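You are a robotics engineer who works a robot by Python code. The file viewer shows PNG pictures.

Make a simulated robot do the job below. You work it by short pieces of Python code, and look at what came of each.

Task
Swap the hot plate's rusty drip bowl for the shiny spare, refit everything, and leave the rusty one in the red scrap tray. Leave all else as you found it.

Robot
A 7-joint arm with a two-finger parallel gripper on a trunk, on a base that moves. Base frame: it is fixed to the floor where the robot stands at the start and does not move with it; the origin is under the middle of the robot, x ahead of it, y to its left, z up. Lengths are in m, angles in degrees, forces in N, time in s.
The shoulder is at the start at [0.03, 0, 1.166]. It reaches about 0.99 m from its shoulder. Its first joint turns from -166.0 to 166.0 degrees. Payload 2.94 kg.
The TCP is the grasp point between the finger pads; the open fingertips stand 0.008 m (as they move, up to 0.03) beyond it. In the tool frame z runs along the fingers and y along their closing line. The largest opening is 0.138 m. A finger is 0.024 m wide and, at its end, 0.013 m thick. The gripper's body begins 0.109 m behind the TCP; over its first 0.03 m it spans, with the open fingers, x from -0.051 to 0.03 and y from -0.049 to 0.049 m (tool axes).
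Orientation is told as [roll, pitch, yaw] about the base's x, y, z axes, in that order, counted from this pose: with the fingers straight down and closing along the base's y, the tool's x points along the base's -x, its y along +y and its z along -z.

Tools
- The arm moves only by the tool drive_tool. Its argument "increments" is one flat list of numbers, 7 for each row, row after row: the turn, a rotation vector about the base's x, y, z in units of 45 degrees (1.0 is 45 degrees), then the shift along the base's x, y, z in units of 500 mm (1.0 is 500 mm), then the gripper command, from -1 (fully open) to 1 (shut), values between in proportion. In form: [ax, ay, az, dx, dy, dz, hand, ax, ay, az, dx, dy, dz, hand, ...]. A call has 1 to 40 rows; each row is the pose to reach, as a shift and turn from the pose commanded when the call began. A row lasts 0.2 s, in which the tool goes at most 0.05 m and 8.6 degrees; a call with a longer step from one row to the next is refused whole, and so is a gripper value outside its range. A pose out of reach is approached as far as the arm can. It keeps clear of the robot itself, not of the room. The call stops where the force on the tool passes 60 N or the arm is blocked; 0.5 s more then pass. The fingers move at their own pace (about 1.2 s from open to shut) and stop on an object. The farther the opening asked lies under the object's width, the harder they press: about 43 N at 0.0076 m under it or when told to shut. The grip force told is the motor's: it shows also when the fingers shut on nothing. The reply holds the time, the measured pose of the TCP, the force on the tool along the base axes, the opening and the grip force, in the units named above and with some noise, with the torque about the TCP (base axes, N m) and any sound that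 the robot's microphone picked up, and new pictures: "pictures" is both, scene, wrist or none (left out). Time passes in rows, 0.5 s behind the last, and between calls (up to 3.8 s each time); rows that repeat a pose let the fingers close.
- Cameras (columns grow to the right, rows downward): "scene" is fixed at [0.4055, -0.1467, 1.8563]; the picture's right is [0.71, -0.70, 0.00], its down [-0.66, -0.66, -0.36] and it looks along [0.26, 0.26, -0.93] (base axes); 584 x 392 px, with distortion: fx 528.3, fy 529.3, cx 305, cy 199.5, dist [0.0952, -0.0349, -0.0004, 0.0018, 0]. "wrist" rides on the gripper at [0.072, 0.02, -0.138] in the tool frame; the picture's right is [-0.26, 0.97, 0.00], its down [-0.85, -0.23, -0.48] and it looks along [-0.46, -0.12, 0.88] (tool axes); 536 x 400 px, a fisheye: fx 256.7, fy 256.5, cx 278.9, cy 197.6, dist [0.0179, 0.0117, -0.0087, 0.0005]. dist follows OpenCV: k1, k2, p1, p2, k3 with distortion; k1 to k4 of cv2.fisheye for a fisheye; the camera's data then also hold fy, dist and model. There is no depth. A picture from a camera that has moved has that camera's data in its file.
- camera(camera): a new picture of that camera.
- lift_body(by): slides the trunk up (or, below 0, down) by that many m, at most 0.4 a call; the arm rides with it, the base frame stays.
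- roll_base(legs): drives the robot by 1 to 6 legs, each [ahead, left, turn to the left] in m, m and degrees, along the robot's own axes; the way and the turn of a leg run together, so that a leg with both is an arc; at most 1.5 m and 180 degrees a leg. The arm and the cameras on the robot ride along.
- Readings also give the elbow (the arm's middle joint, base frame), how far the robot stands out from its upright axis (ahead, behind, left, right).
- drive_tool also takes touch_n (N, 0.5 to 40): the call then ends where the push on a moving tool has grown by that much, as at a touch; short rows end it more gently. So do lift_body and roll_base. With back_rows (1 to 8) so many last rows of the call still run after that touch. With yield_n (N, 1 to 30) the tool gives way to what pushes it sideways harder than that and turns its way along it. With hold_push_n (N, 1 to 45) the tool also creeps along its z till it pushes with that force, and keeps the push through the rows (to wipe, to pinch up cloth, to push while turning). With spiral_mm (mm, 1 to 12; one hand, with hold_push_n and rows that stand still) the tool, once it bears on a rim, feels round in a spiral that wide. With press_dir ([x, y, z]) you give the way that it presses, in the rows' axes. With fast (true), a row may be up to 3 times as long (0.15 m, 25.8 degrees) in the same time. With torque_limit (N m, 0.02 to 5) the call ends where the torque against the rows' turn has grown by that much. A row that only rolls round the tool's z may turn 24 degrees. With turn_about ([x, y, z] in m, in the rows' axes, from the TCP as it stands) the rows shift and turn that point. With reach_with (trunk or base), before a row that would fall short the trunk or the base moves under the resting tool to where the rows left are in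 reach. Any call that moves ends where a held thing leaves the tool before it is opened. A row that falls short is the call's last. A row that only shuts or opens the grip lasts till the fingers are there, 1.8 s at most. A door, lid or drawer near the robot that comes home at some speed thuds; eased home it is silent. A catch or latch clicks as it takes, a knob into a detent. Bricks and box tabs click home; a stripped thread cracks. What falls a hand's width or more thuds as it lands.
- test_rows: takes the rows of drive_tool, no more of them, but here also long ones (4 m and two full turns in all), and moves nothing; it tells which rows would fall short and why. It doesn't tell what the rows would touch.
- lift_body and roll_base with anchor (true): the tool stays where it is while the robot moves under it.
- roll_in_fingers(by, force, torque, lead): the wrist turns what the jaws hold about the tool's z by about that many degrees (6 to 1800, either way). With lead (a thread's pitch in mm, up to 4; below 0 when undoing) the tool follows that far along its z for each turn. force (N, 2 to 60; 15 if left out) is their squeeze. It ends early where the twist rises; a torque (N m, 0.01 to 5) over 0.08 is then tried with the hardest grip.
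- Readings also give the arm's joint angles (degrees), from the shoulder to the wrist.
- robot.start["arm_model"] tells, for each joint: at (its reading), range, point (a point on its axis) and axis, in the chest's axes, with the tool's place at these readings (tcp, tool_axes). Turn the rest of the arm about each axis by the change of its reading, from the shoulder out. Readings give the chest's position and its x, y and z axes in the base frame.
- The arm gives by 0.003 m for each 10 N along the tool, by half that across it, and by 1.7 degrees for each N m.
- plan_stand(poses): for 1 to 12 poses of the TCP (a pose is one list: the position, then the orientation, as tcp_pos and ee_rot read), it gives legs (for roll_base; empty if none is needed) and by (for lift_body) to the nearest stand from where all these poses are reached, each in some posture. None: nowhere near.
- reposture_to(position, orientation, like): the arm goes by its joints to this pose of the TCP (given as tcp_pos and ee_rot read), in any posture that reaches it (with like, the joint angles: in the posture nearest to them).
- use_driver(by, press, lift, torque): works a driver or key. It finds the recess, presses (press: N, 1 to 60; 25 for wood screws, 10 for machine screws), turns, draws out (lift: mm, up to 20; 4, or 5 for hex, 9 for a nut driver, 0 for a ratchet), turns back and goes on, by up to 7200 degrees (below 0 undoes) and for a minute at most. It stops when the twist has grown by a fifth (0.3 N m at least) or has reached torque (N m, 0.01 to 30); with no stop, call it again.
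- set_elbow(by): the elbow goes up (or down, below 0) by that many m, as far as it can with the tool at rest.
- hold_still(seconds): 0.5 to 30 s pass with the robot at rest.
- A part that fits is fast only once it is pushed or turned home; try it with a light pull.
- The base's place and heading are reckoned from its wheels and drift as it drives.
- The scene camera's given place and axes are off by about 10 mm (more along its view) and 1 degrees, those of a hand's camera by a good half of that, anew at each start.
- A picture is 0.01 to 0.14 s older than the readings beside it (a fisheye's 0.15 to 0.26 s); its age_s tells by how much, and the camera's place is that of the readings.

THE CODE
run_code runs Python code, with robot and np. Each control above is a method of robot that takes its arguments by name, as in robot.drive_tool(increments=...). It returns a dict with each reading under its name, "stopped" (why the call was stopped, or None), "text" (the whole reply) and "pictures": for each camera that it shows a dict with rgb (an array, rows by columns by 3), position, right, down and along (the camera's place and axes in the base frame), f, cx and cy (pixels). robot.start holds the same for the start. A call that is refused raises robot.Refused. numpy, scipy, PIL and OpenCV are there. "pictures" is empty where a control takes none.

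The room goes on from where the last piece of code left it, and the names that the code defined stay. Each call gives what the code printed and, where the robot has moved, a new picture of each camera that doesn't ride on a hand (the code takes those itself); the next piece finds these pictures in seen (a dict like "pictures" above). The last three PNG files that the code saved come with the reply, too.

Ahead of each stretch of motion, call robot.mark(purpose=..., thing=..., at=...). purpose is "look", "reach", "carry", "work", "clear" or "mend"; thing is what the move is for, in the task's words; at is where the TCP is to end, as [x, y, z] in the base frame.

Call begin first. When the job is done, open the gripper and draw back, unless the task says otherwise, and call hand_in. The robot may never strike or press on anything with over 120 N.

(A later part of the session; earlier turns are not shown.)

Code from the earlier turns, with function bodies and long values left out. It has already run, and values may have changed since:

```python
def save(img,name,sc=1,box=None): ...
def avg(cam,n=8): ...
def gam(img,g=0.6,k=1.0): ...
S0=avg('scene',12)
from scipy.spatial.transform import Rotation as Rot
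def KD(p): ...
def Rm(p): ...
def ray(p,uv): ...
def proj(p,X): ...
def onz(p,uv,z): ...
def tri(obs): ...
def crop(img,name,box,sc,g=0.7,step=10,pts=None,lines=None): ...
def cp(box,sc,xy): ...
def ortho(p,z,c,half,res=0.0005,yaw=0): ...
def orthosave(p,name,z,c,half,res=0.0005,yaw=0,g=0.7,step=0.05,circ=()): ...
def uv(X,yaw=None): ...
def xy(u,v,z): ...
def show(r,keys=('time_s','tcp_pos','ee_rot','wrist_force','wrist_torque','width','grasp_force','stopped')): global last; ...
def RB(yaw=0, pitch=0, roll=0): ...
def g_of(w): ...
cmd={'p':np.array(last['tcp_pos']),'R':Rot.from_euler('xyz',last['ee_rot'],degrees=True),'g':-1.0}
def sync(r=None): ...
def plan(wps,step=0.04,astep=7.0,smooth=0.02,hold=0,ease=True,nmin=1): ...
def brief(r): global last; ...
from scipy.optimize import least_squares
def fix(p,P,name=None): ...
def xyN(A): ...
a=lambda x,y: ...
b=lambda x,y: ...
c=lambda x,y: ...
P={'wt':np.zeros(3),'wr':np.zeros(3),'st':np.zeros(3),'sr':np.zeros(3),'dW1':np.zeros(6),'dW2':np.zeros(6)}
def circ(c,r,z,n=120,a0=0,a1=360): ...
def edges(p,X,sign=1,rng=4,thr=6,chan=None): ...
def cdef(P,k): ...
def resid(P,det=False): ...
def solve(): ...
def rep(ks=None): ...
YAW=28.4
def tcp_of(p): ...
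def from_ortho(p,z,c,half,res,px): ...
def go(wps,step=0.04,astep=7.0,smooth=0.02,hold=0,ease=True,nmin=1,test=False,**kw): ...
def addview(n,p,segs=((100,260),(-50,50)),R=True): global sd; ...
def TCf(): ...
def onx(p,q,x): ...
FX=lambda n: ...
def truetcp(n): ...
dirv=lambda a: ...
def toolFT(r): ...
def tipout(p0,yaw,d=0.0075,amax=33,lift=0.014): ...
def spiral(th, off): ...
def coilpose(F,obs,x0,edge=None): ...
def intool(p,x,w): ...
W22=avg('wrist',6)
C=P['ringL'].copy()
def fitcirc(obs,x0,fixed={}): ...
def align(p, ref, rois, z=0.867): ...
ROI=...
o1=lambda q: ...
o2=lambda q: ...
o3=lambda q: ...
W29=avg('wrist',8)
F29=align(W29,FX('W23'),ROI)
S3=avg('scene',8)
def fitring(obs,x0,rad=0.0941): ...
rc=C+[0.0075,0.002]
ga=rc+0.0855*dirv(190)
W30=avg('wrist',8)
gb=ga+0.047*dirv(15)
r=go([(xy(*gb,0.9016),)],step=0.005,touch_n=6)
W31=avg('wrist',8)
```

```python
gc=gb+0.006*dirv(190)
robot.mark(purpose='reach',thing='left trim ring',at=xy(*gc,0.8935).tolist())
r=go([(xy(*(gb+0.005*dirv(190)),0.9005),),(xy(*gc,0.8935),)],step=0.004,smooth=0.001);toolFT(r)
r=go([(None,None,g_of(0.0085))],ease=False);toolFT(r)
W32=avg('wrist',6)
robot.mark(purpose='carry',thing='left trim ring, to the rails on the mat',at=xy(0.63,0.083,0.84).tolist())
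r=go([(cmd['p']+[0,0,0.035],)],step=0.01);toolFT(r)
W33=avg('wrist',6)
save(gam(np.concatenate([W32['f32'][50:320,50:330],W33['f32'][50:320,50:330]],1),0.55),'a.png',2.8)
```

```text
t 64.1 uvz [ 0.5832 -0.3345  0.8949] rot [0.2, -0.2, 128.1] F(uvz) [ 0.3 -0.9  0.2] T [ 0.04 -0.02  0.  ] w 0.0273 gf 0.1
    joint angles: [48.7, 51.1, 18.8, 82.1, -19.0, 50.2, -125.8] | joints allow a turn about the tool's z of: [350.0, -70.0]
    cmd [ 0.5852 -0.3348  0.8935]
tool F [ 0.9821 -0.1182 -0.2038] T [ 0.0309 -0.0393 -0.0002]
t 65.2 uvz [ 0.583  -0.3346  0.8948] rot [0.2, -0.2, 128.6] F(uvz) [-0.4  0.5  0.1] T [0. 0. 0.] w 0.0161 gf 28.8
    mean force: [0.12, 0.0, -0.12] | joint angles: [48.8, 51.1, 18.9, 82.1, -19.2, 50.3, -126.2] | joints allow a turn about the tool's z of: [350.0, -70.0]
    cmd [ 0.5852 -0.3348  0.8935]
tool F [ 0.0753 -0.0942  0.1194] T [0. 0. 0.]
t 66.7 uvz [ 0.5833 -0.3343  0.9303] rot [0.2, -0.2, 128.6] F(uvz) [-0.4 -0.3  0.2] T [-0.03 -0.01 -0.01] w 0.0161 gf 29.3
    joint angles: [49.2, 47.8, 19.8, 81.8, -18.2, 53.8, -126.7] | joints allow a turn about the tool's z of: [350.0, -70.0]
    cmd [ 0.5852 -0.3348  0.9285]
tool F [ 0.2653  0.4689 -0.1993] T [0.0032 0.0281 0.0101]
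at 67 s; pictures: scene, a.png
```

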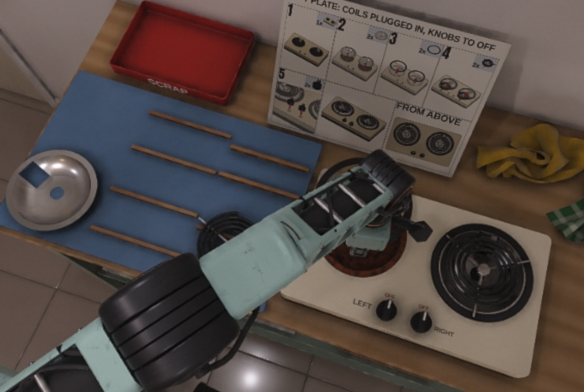

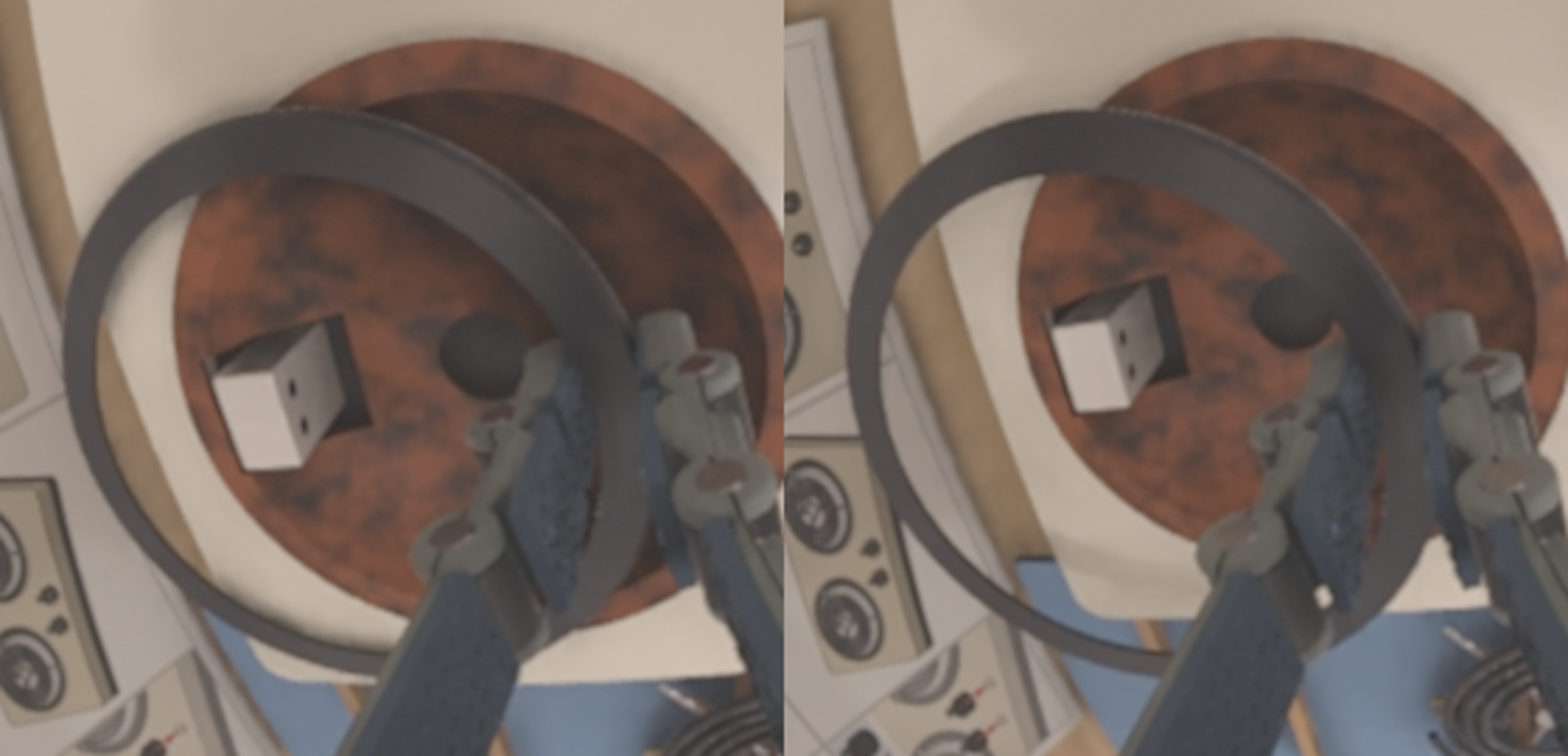

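```python
RC=np.array([0.716,0.096]);gpr=RC+0.0862*dirv(190)
r=go([(xy(0.60,-0.2,0.935),),(xy(gpr[0],gpr[1]-0.03,0.91),),(xy(*gpr,0.872),),(xy(*gpr,0.848),)],step=0.038,smooth=0.018)
r=go([(xy(*gpr,0.838),)],step=0.0025,ease=False,touch_n=2.5);toolFT(r)
W34=avg('wrist',6)
save(gam(np.concatenate([W33['f32'][50:320,50:330],W34['f32'][50:320,50:330]],1),0.55),'a.png',2.8)
```

```text
t 69.9 uvz [0.6282 0.0837 0.8479] rot [0.2, -0.2, 128.5] F(uvz) [-0.8 -0.  -0.1] T [-0.01  0.03 -0.02] w 0.0161 gf 29.2
    joint angles: [5.1, 47.0, 17.6, 101.3, -22.2, 35.2, -76.6] | joints allow a turn about the tool's z of: [310.0, -120.0]
    cmd [0.6311 0.081  0.848 ]
t 71.4 uvz [0.6299 0.0812 0.8384] rot [0.1, -0.3, 128.5] F(uvz) [ 0.3 -0.1 -0.2] T [ 0.02 -0.03  0.01] w 0.0161 gf 29.2
    joint angles: [4.9, 48.3, 17.2, 100.9, -22.6, 34.2, -76.4] | joints allow a turn about the tool's z of: [310.0, -120.0]
    cmd [0.6311 0.081  0.838 ]
tool F [ 0.1095 -0.2974  0.1989] T [ 0.0343 -0.011  -0.0102]
at 71 s; pictures: scene, a.png
```

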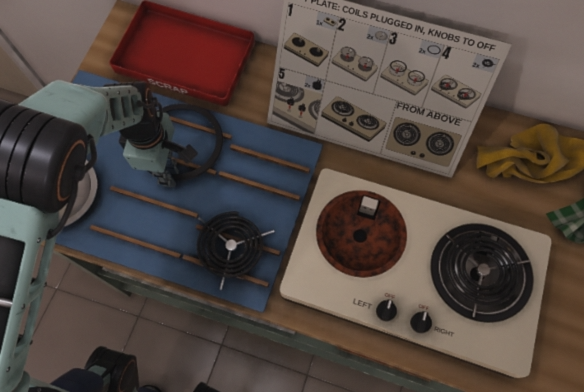

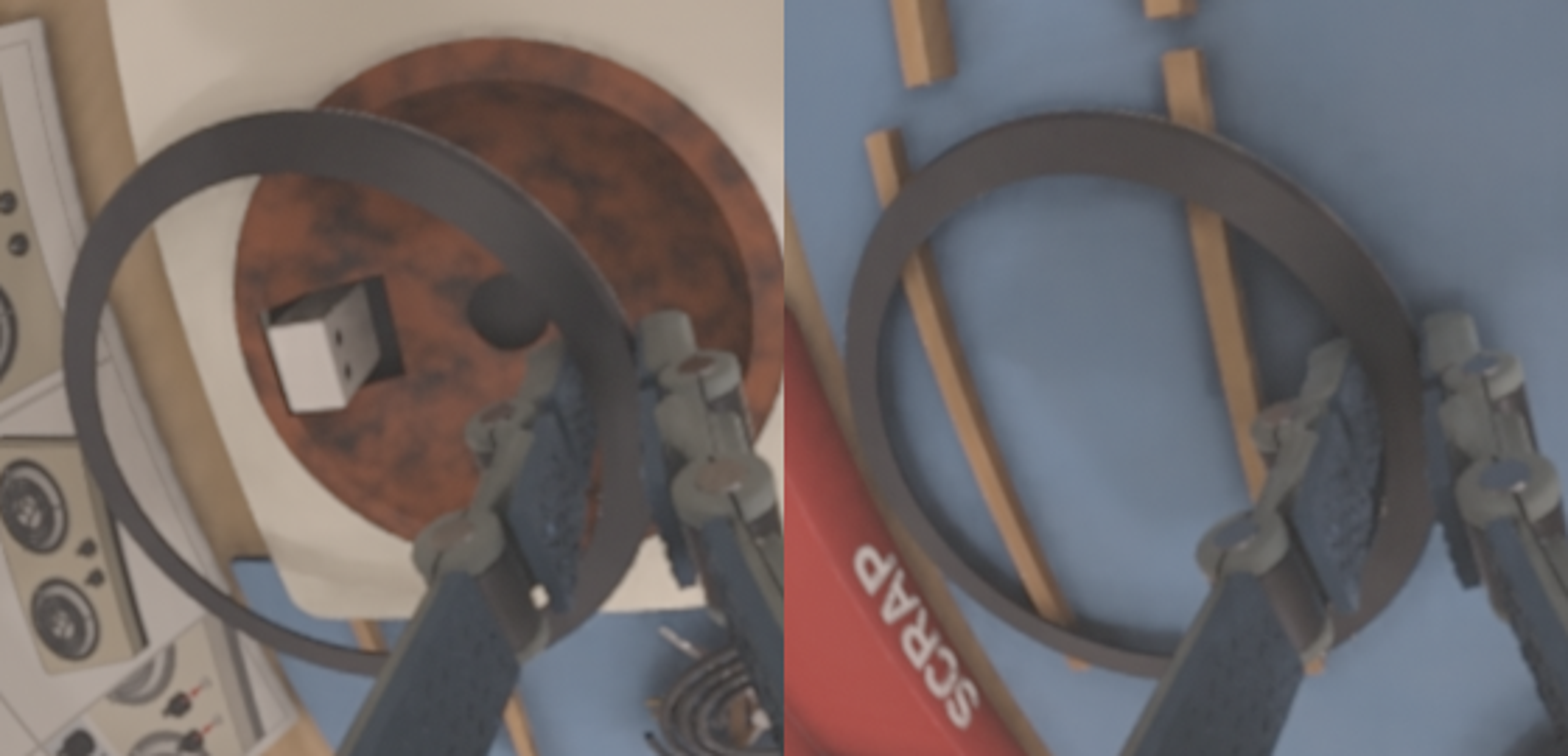

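```python
G_ringrail=cmd['p'].copy()
F=fix(W30,P);S4=avg('scene',10)
x=fitcirc([(fix(W31,P),((190,280),(-40,45)),1,6,None),(fix(W33,P),((195,280),(-30,35)),1,6,None),(fix(S4,P),((0,360),),1,6,None)],[*C,0.868,0.088])
x=fitcirc([(fix(W31,P),((190,275),),1,1.5,None),(fix(W33,P),((200,275),),1,1.5,None)],[*x[:3],0.077],{0:x[0],1:x[1],2:x[2]+0.0005})
L=[proj(F,xyN(np.c_[C[0]+np.linspace(0.035,0.08,10),np.full(10,C[1]-0.0195),np.full(10,z)])) for z in(0.869,0.845)]
crop(W30['f32'],'a.png',(90,165,165,235),16,g=0.6,step=5,pts=np.concatenate(L))
Fs=fix(S0,P)
crop(S0['f32'],'b.png',(100,0,265,115),8,g=0.6)
save(gam(W34['f32'],0.6),'c.png',2.5)
```

```text
circle [ 0.623  -0.334   0.869   0.0879] n [57, 49, 120] rms px 0.4492398506400973
circle [ 0.623  -0.334   0.8695  0.0763] n [28, 25] rms px 0.5492564706918028
at 71 s; pictures: a.png, b.png, c.png
```

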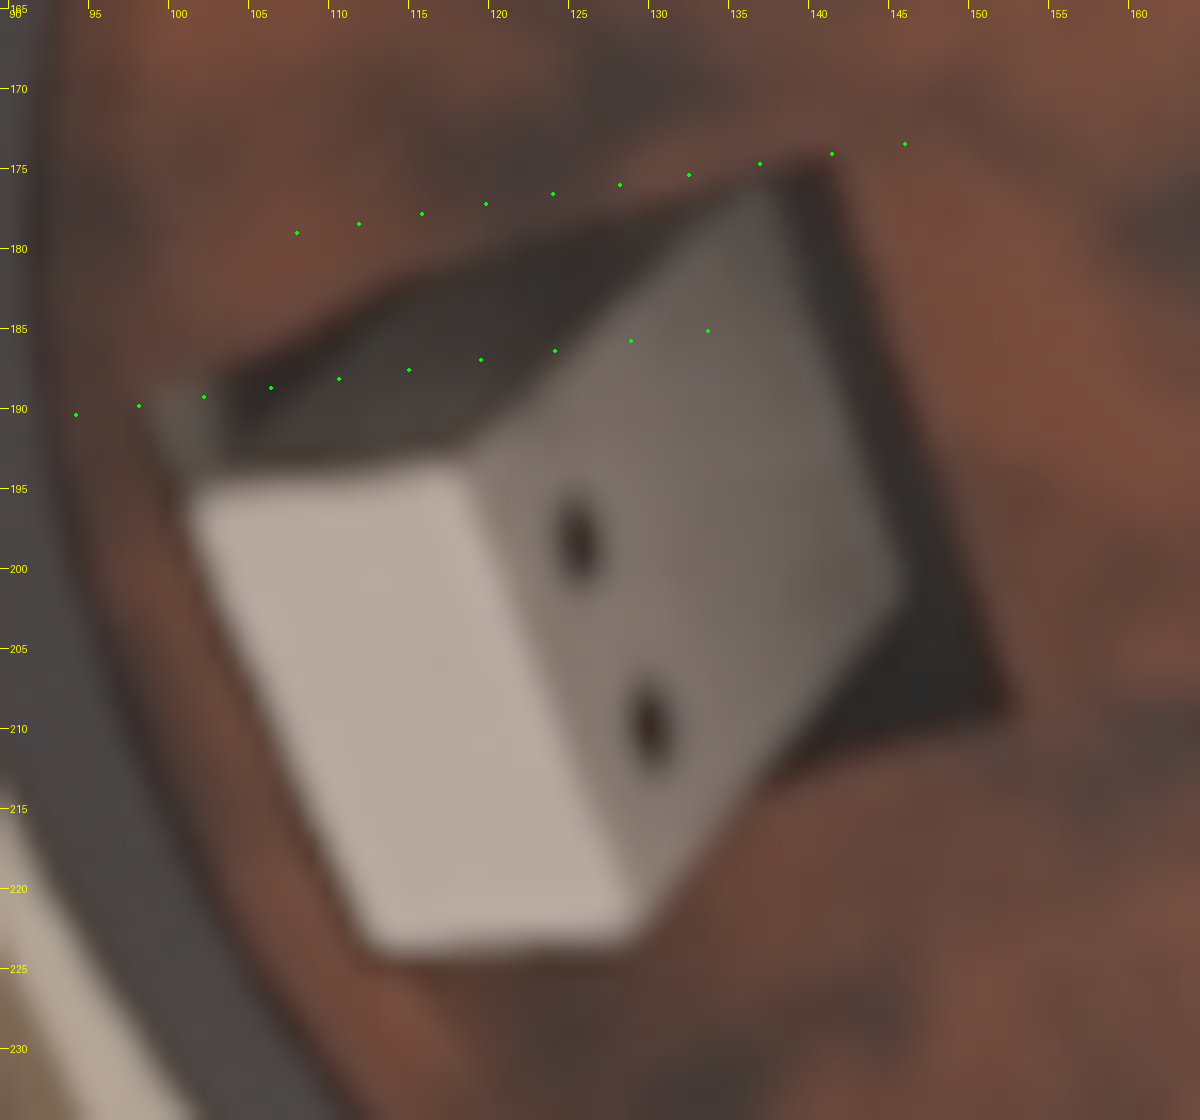

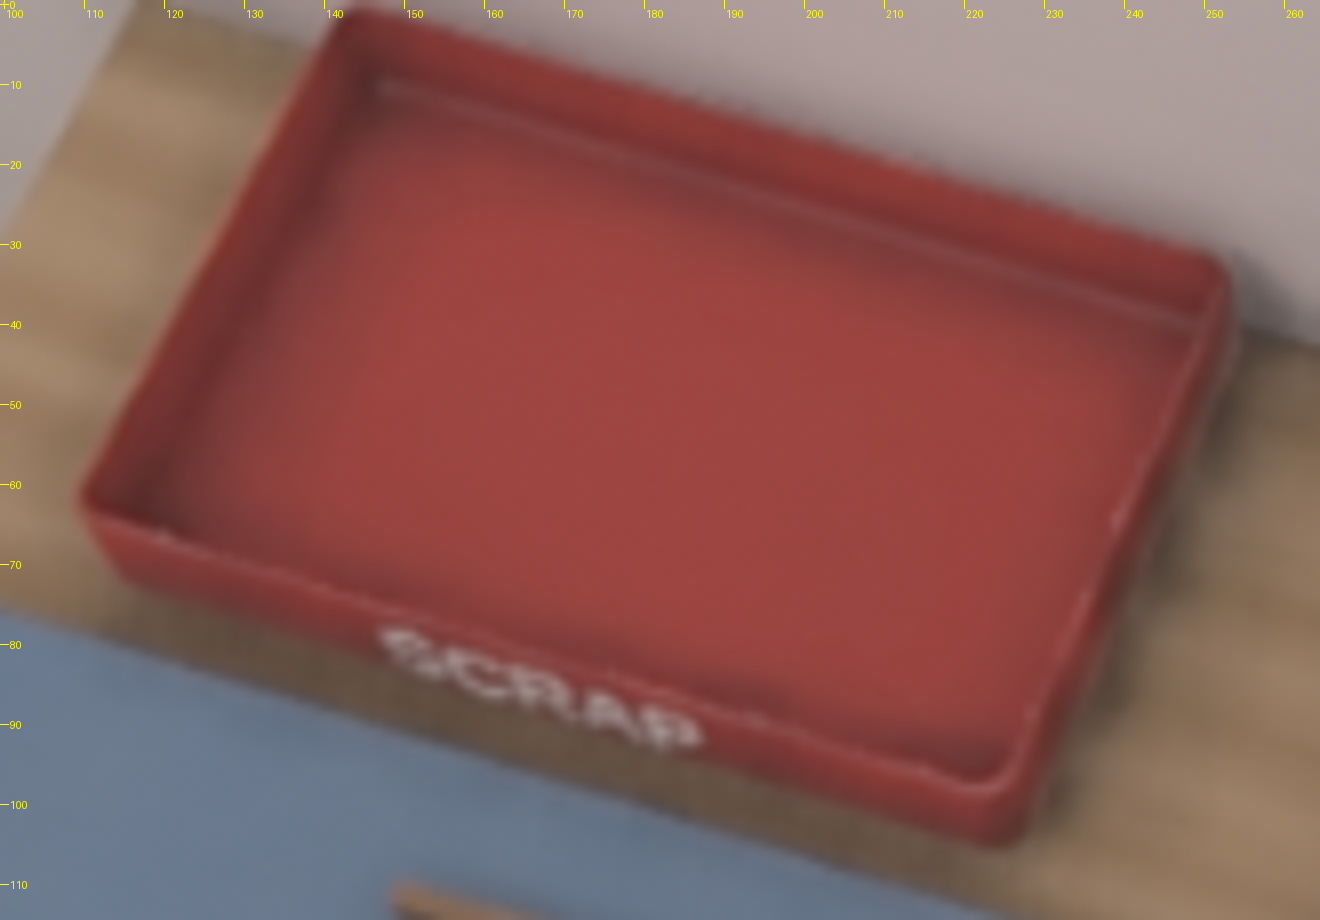

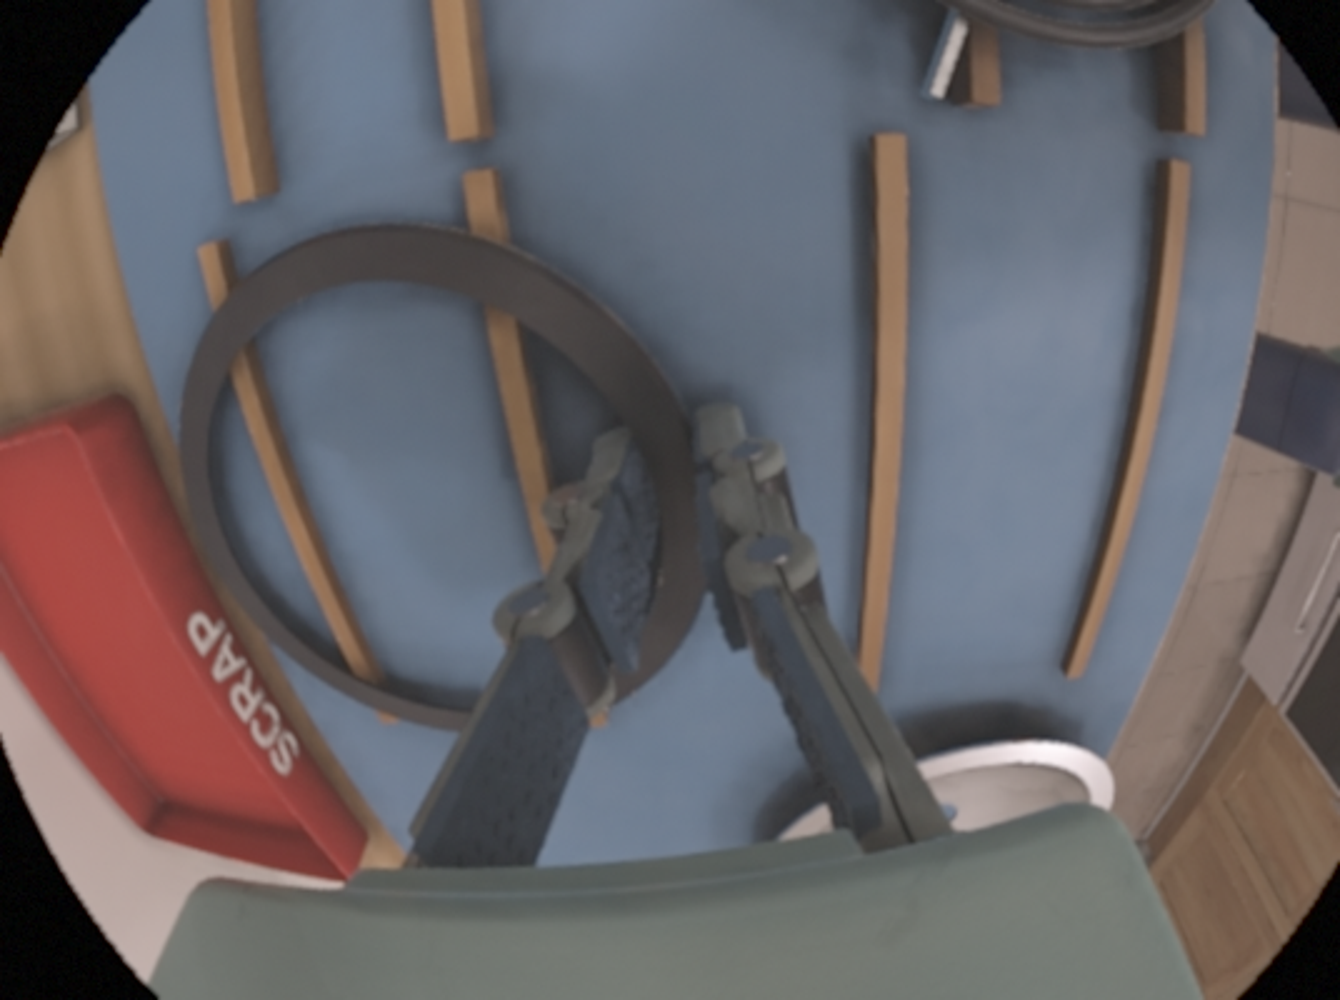

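```python
F=fix(W30,P)
for q in [(830,153),(700,190),(560,228),(420,270),(330,320),(230,375),(145,385)]:
    d=uv(ray(F,cp((90,165),16,q)))[0];o=uv(F['position'])[0];X=o+d*(C[1]-0.0192-o[1])/d[1];print('r %.4f z %.4f'%(np.hypot(X[0]-0.623,0.0183),X[2]))
Fs=fix(S0,P);s_=lambda q:(Fs,cp((100,0),8,q));w_=lambda q:(fix(W34,P),cp((0,0),2.5,q));w1=lambda q:(FX('W1'),cp((260,70),5,q))
for k,ob in {'FR':[s_((1003,788)),w_((68,423))],'RL':[s_((355,2)),w_((147,830)),w1((1143,1095))],'FL':[s_((80,502)),w1((1210,892))]}.items():
    X,e=tri(ob);print(k,uv(X)[0],np.round(e,4))
print(uv(onz(Fs,[cp((100,0),8,q) for q in[(550,650),(800,130),(215,250),(1125,520)]],0.838)))
```

```text
r 0.0442 z 0.8439
r 0.0510 z 0.8470
r 0.0588 z 0.8500
r 0.0666 z 0.8535
r 0.0693 z 0.8594
r 0.0724 z 0.8655
r 0.0790 z 0.8653
FR [0.8371 0.0377 0.8329] [0.0012 0.0012]
RL [1.031  0.3222 0.8243] [0.0012 0.003  0.0041]
FL [0.8374 0.3134 0.8366] [0.0006 0.0006]
[[0.835  0.1715 0.838 ]
 [1.0208 0.173  0.838 ]
 [0.9263 0.3138 0.838 ]
 [0.9268 0.0363 0.838 ]]
at 71 s; pictures: none, as the robot has not moved
```

```python
B=np.array([0.623,-0.334])
robot.mark(purpose='clear',thing='left trim ring',at=xy(*gpr,0.87).tolist())
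r=go([(None,None,g_of(0.028))],ease=False)
robot.mark(purpose='reach',thing='rusty drip bowl',at=xy(*B,0.88).tolist())
r=go([(xy(*gpr,0.885),None,g_of(0.028)),(xy(0.627,-0.05,0.94),RB(65),g_of(0.06)),(xy(B[0],B[1]+0.03,0.945),RB(0),g_of(0.098)),(xy(*B,0.898),RB(0),g_of(0.098))],step=0.036,astep=7.5,smooth=0.014)
W35=avg('wrist',6);F35=align(W35,FX('W23'),ROI[:3]+ROI[5:])
fitcirc([(F35,((100,260),(-45,45)),1,6,None)],[*B,0.869,0.088],{2:0.869})
save(gam(W35['f32'],0.6),'a.png',2.5)
```

```text
t 71.9 uvz [0.6298 0.081  0.8384] rot [0.1, -0.3, 128.5] F(uvz) [ 0.1  0.5 -0.6] T [ 0.01  0.03 -0.01] w 0.028 gf 0.1
    mean force: [-0.12, -0.13, -0.07] | joint angles: [5.0, 48.3, 17.2, 100.9, -22.6, 34.2, -76.5] | joints allow a turn about the tool's z of: [310.0, -120.0]
    cmd [0.6311 0.081  0.838 ]
t 76.0 uvz [ 0.6219 -0.3337  0.8973] rot [0.2, -0.3, 28.6] F(uvz) [-0.7  0.6  0.7] T [-0.   -0.02 -0.02] w 0.098 gf 0.0
    joint angles: [32.8, 53.3, -2.8, 74.0, 3.3, 52.7, -38.6] | joints allow a turn about the tool's z of: [240.0, -160.0]
    cmd [ 0.623 -0.334  0.898]
align [ 0.0005  0.0015 -0.0016 -0.0118 -0.003   0.0004] tcp [ 0.6226 -0.3345  0.8958]
circle [ 0.6212 -0.3347  0.869   0.0866] n [83] rms px 0.2687810965524761
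at 76 s; pictures: scene, a.png
```

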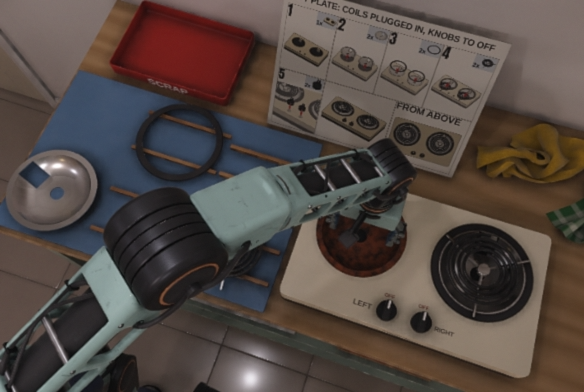

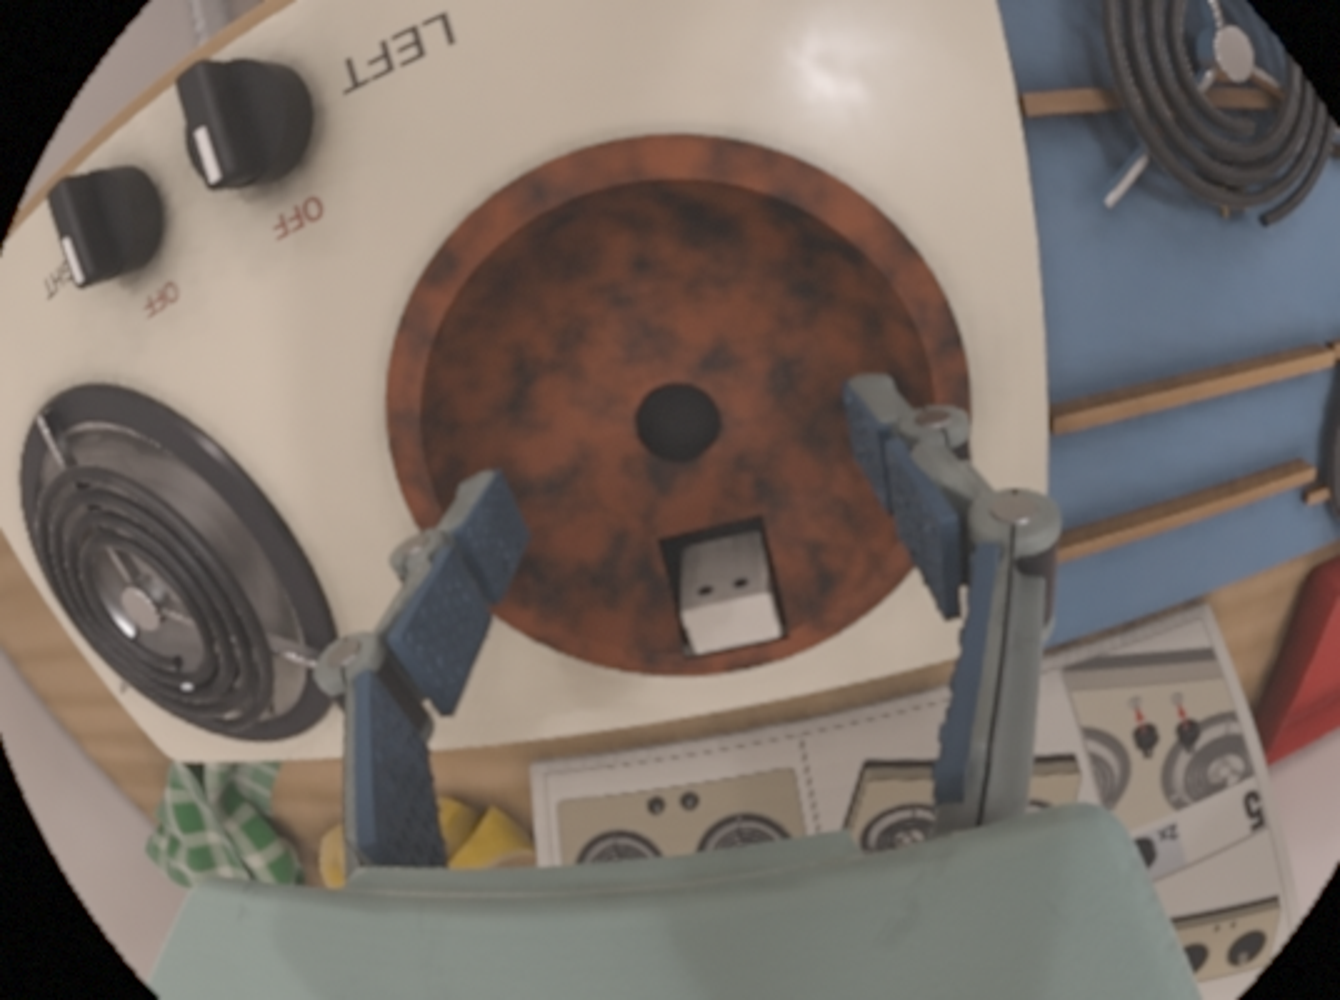

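```python
print(onx(TCf(),[cp((0,0),2.5,(500,470)),cp((0,0),2.5,(843,382))],0.012))
r=go([(xy(*B,0.8815),)],step=0.005,touch_n=4);toolFT(r)
r=go([(None,None,g_of(0.122))],ease=False,hold=1);toolFT(r)
W36=avg('wrist',6)
save(gam(W36['f32'],0.6),'a.png',2.5)
```

```text
[[ 0.012  -0.0488  0.0216]
 [ 0.012   0.0495  0.0226]]
t 77.3 uvz [ 0.6223 -0.3331  0.8822] rot [0.1, -0.3, 28.6] F(uvz) [-0.7 -1.   0.9] T [0.   0.01 0.04] w 0.098 gf 0.1
    joint angles: [32.8, 54.6, -2.8, 74.3, 3.3, 51.0, -38.6] | joints allow a turn about the tool's z of: [240.0, -160.0]
    cmd [ 0.623  -0.334   0.8815]
tool F [ 0.6575 -1.0041 -0.9052] T [-0.005   0.0088 -0.04  ]
t 78.3 uvz [ 0.6224 -0.3331  0.8825] rot [0.1, -0.3, 28.6] F(uvz) [ 1.   0.  -0.2] T [ 0.03 -0.01  0.01] w 0.1221 gf 0.1
    mean force: [0.07, 0.12, 0.74] | joint angles: [32.8, 54.6, -2.8, 74.3, 3.3, 51.0, -38.6] | joints allow a turn about the tool's z of: [240.0, -160.0]
    cmd [ 0.623  -0.334   0.8815]
tool F [-0.1228  0.0731 -0.7392] T [-0.0312 -0.0056 -0.0098]
at 78 s; pictures: scene, a.png
```

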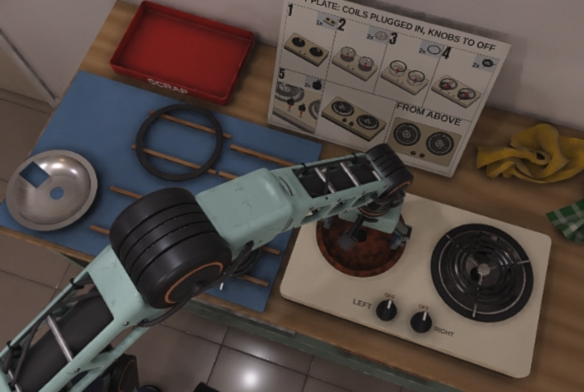

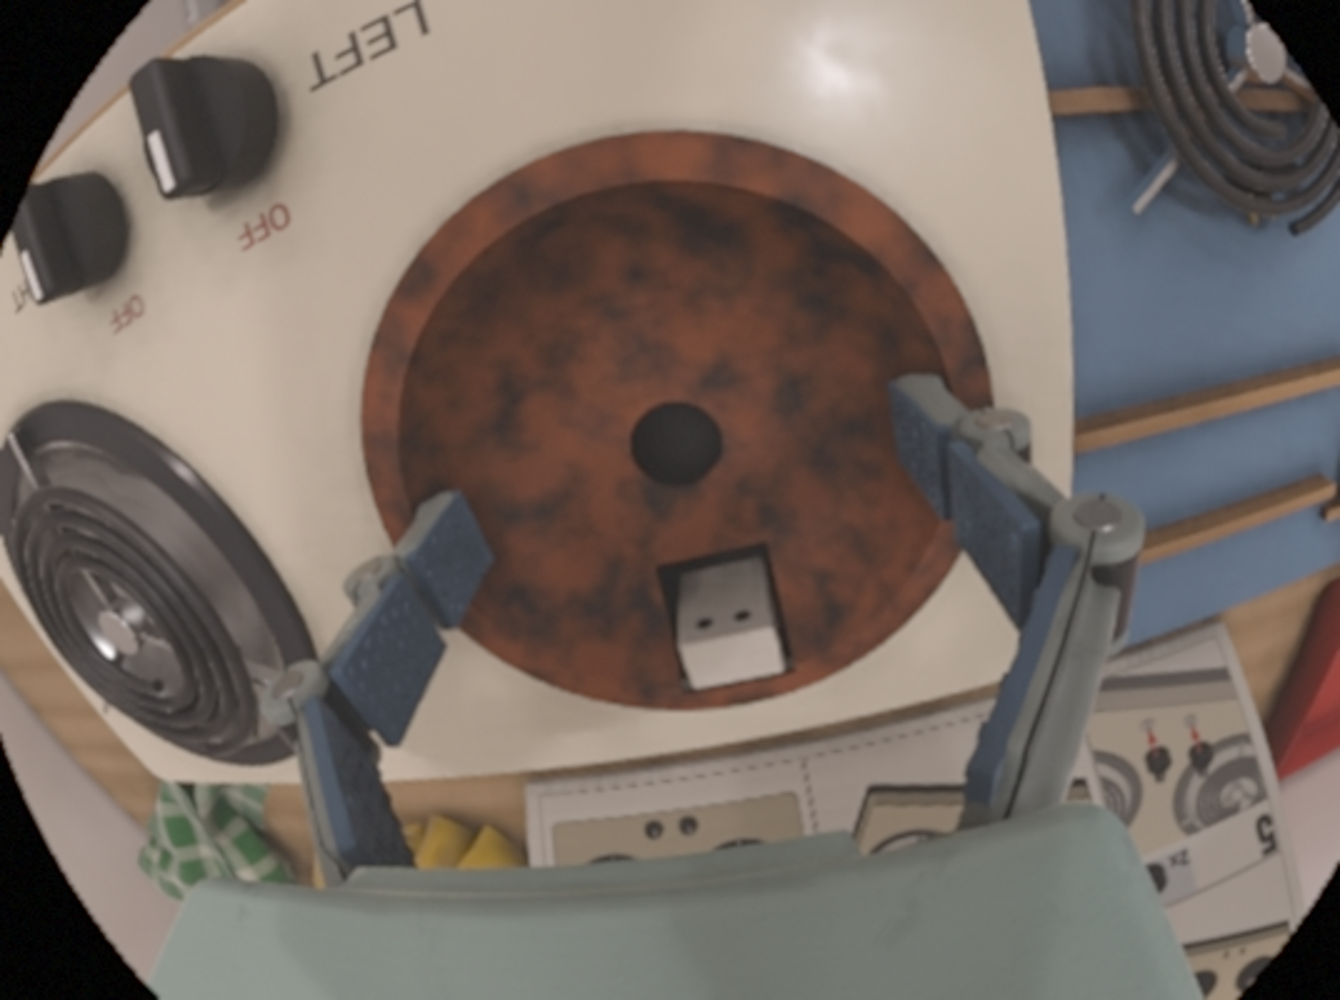

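```python
r=go([(xy(*B,0.8810),None,g_of(0.108)),(xy(*B,0.878),)],step=0.002,smooth=0,ease=False,hold=1);toolFT(r)
r=go([(None,None,g_of(0.123))],ease=False,hold=1);toolFT(r)
W37=avg('wrist',6)
save(gam(W37['f32'],0.6),'a.png',2.5)
```

```text
t 79.2 uvz [ 0.6216 -0.3335  0.88  ] rot [0.1, -0.3, 28.6] F(uvz) [-0.1  0.   3.2] T [0.   0.04 0.01] w 0.1084 gf 0.0
    joint angles: [32.7, 54.9, -2.8, 74.2, 3.3, 50.8, -38.5] | joints allow a turn about the tool's z of: [240.0, -160.0]
    cmd [ 0.623 -0.334  0.878]
tool F [ 0.071   0.0535 -3.2003] T [-0.0016  0.0447 -0.0099]
t 80.2 uvz [ 0.622  -0.3332  0.8777] rot [0.1, -0.3, 28.6] F(uvz) [ 0.8 -0.4 -0.2] T [ 0.02 -0.01  0.  ] w 0.1233 gf 0.0
    mean force: [0.16, 0.04, 1.42] | joint angles: [32.7, 54.9, -2.8, 74.3, 3.3, 50.7, -38.5] | joints allow a turn about the tool's z of: [240.0, -160.0]
    cmd [ 0.623 -0.334  0.878]
tool F [-0.1671 -0.039  -1.4192] T [-0.0176 -0.0096  0.0001]
at 80 s; pictures: scene, a.png
```

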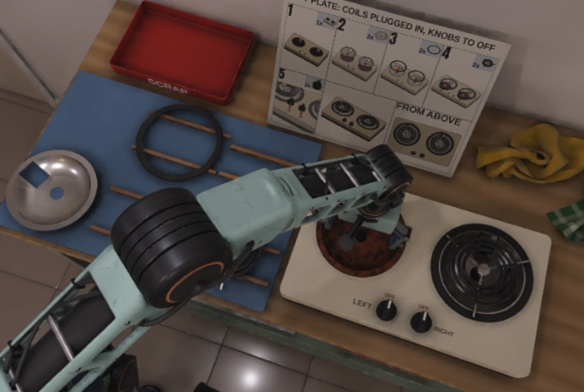

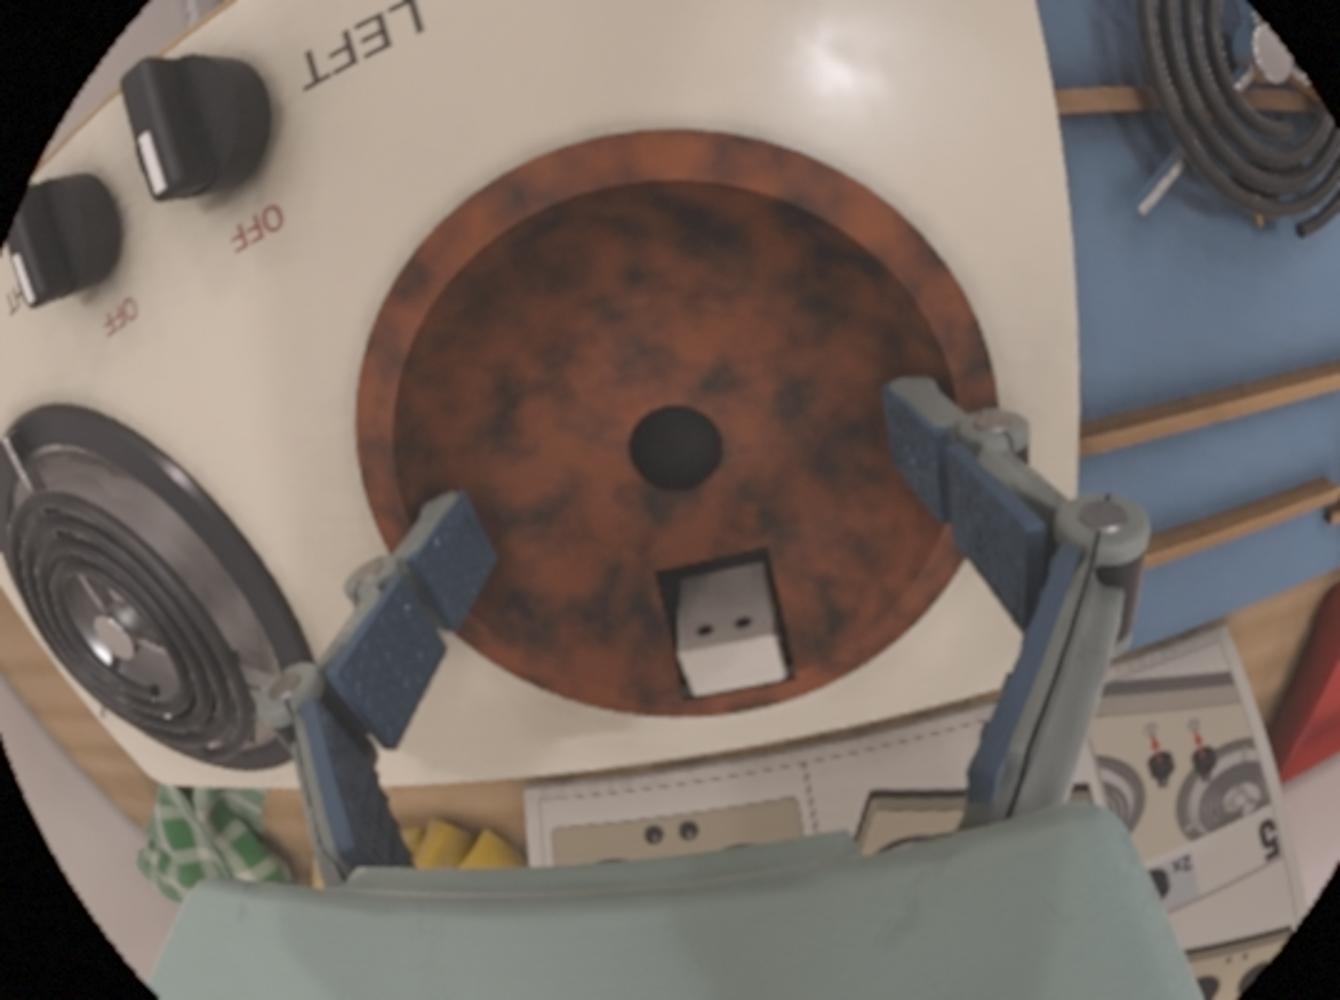

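```python
r=go([(xy(*B,0.8725),None,-1.0)],step=0.0014,ease=False,hold=2);toolFT(r)
W38=avg('wrist',6)
save(gam(W38['f32'],0.6),'a.png',2.5)
for W in(W37,W38): fitring([(fix(W,P),((110,250),(-45,45)),1,6,None)],[*B,0.869,0,0],0.0879)
```

```text
t 81.5 uvz [ 0.6207 -0.3331  0.8732] rot [0.0, -0.4, 28.7] F(uvz) [ 0.5 -0.1  2.1] T [-0.03  0.03 -0.01] w 0.1387 gf 0.7
    mean force: [-0.32, -0.35, 3.07] | joint angles: [32.7, 55.5, -2.8, 74.1, 3.2, 50.3, -38.5] | joints allow a turn about the tool's z of: [240.0, -160.0]
    cmd [ 0.623  -0.334   0.8725]
tool F [ 0.4273 -0.1533 -3.0731] T [0.0304 0.028  0.0098]
ring [ 0.623  -0.3347  0.8704] off [ 0.0006 -0.0016] tilt [0.3522 0.6792] n [76] med px 0.09540497298605903
ring [ 0.6226 -0.3352  0.8707] off [ 0.0002 -0.0021] tilt [0.3367 0.57  ] n [76] med px 0.09732850114497882
at 82 s; pictures: scene, a.png
```

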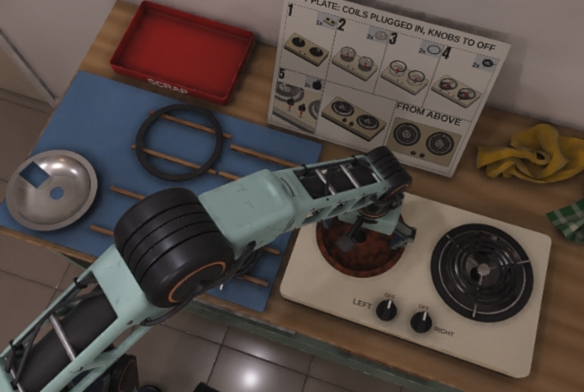

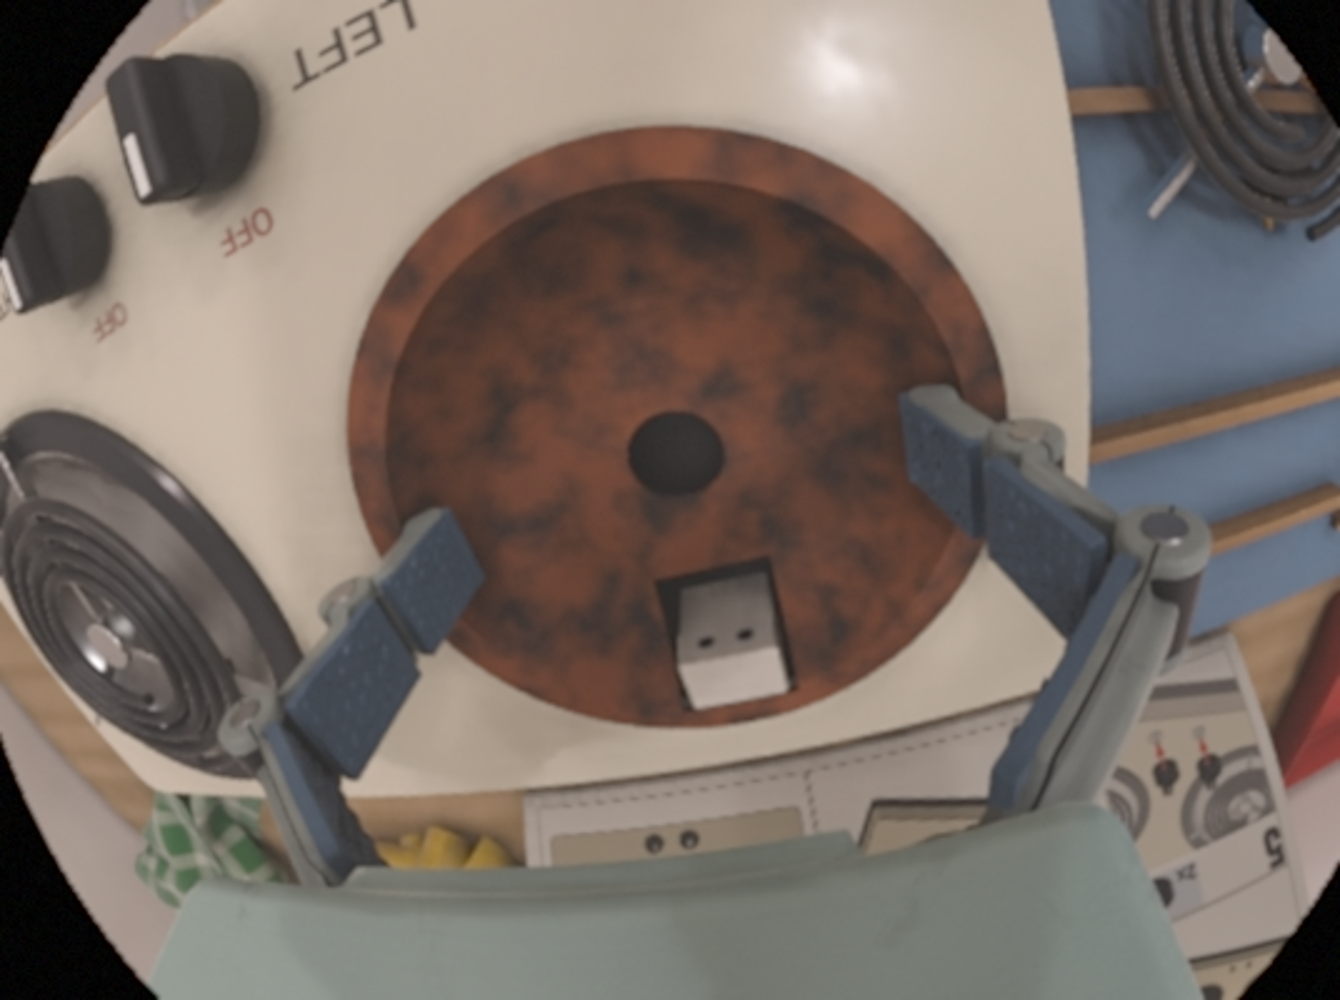

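```python
r=go([(xy(*B,0.886),)],step=0.003);toolFT(r)
W39=avg('wrist',6)
save(gam(W39['f32'],0.6),'a.png',2)
for W in(W39,): fitring([(fix(W,P),((110,250),(-45,45)),1,6,None)],[*B,0.872,0,0],0.0879)
```

```text
t 83.1 uvz [ 0.6217 -0.3344  0.8868] rot [0.1, -0.4, 28.7] F(uvz) [ 0.4 -0.1  0.1] T [-0.01 -0.03 -0.02] w 0.1375 gf 0.1
    joint angles: [32.7, 54.2, -2.8, 74.2, 3.2, 51.5, -38.5] | joints allow a turn about the tool's z of: [240.0, -160.0]
    cmd [ 0.623 -0.334  0.886]
tool F [-0.3996 -0.1042 -0.0974] T [ 0.0058 -0.0312  0.0199]
ring [ 0.6221 -0.3339  0.871 ] off [-0.0002 -0.0009] tilt [0.2586 0.6252] n [76] med px 0.09178559324976338
at 83 s; pictures: scene, a.png
```

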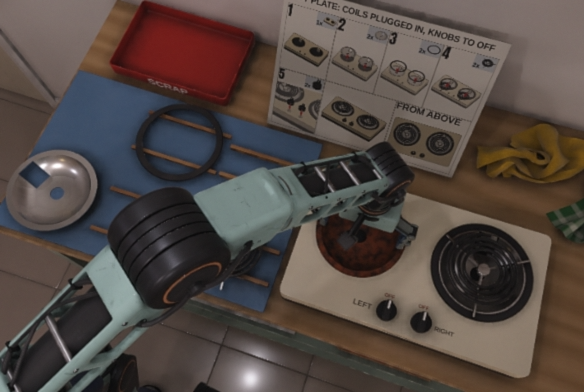

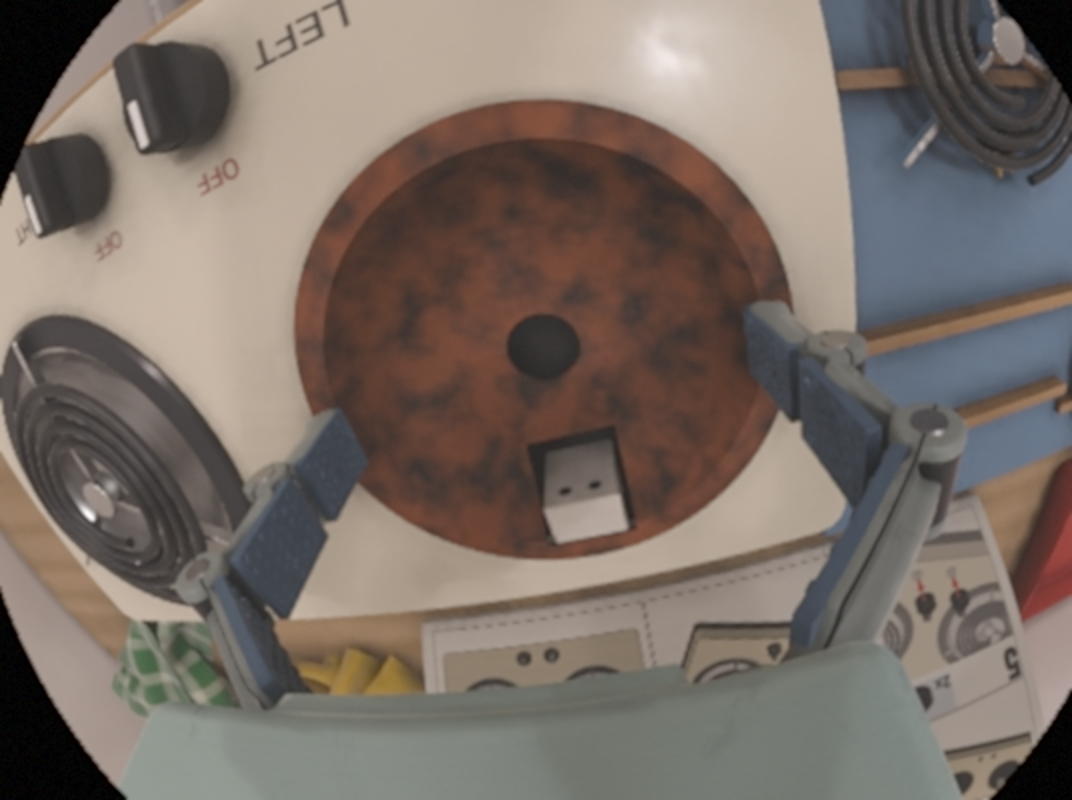

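```python
def ext(w): return 0.0315-(0.0662-np.sqrt(0.0662**2-(w/2-0.019)**2))
def hook(rr_,z,roll,w,c=None,th=30,tg=0.0):
    c=B if c is None else c;R=RB(th-90,0,roll)
    return (xy(*(c+rr_*dirv(th)+tg*dirv(th-90)),z)-R.apply([0,-w/2,-ext(w)]),R,g_of(w))
pre=hook(0.002,0.853,19,0.098);print(uv(pre[0]))
robot.mark(purpose='mend',thing='rusty drip bowl, by its hole and rim',at=hook(0.006,0.84,19,0.098)[0].tolist())
wps=[(cmd['p']+[0,0,0.018],RB(-8,0,2),g_of(0.128)),hook(-0.004,0.872,19,0.098),pre]
go(wps,step=0.015,smooth=0.006,test=True)
r=go(wps,step=0.015,smooth=0.006);toolFT(r)
W40=avg('wrist',6);F=fix(W40,P)
save(gam(W40['f32'],0.6),'a.png',2.5)
crop(W40['f32'],'b.png',(160,160,260,250),11,g=0.5,step=5)
```

```text
[[ 0.658  -0.3138  0.8919]]
12 every row is in reach
t 86.0 uvz [ 0.6557 -0.3126  0.8914] rot [19.2, -0.1, -31.8] F(uvz) [-0.3  0.4  0.2] T [-0.01  0.    0.02] w 0.0984 gf 0.0
    joint angles: [36.8, 52.6, -3.0, 79.4, 29.3, 45.1, -0.6] | joints allow a turn about the tool's z of: [190.0, -220.0]
    cmd [ 0.658  -0.3138  0.8919]
tool F [ 0.53   -0.0222 -0.2205] T [ 0.0085  0.0016 -0.0206]
at 86 s; pictures: scene, a.png, b.png
```

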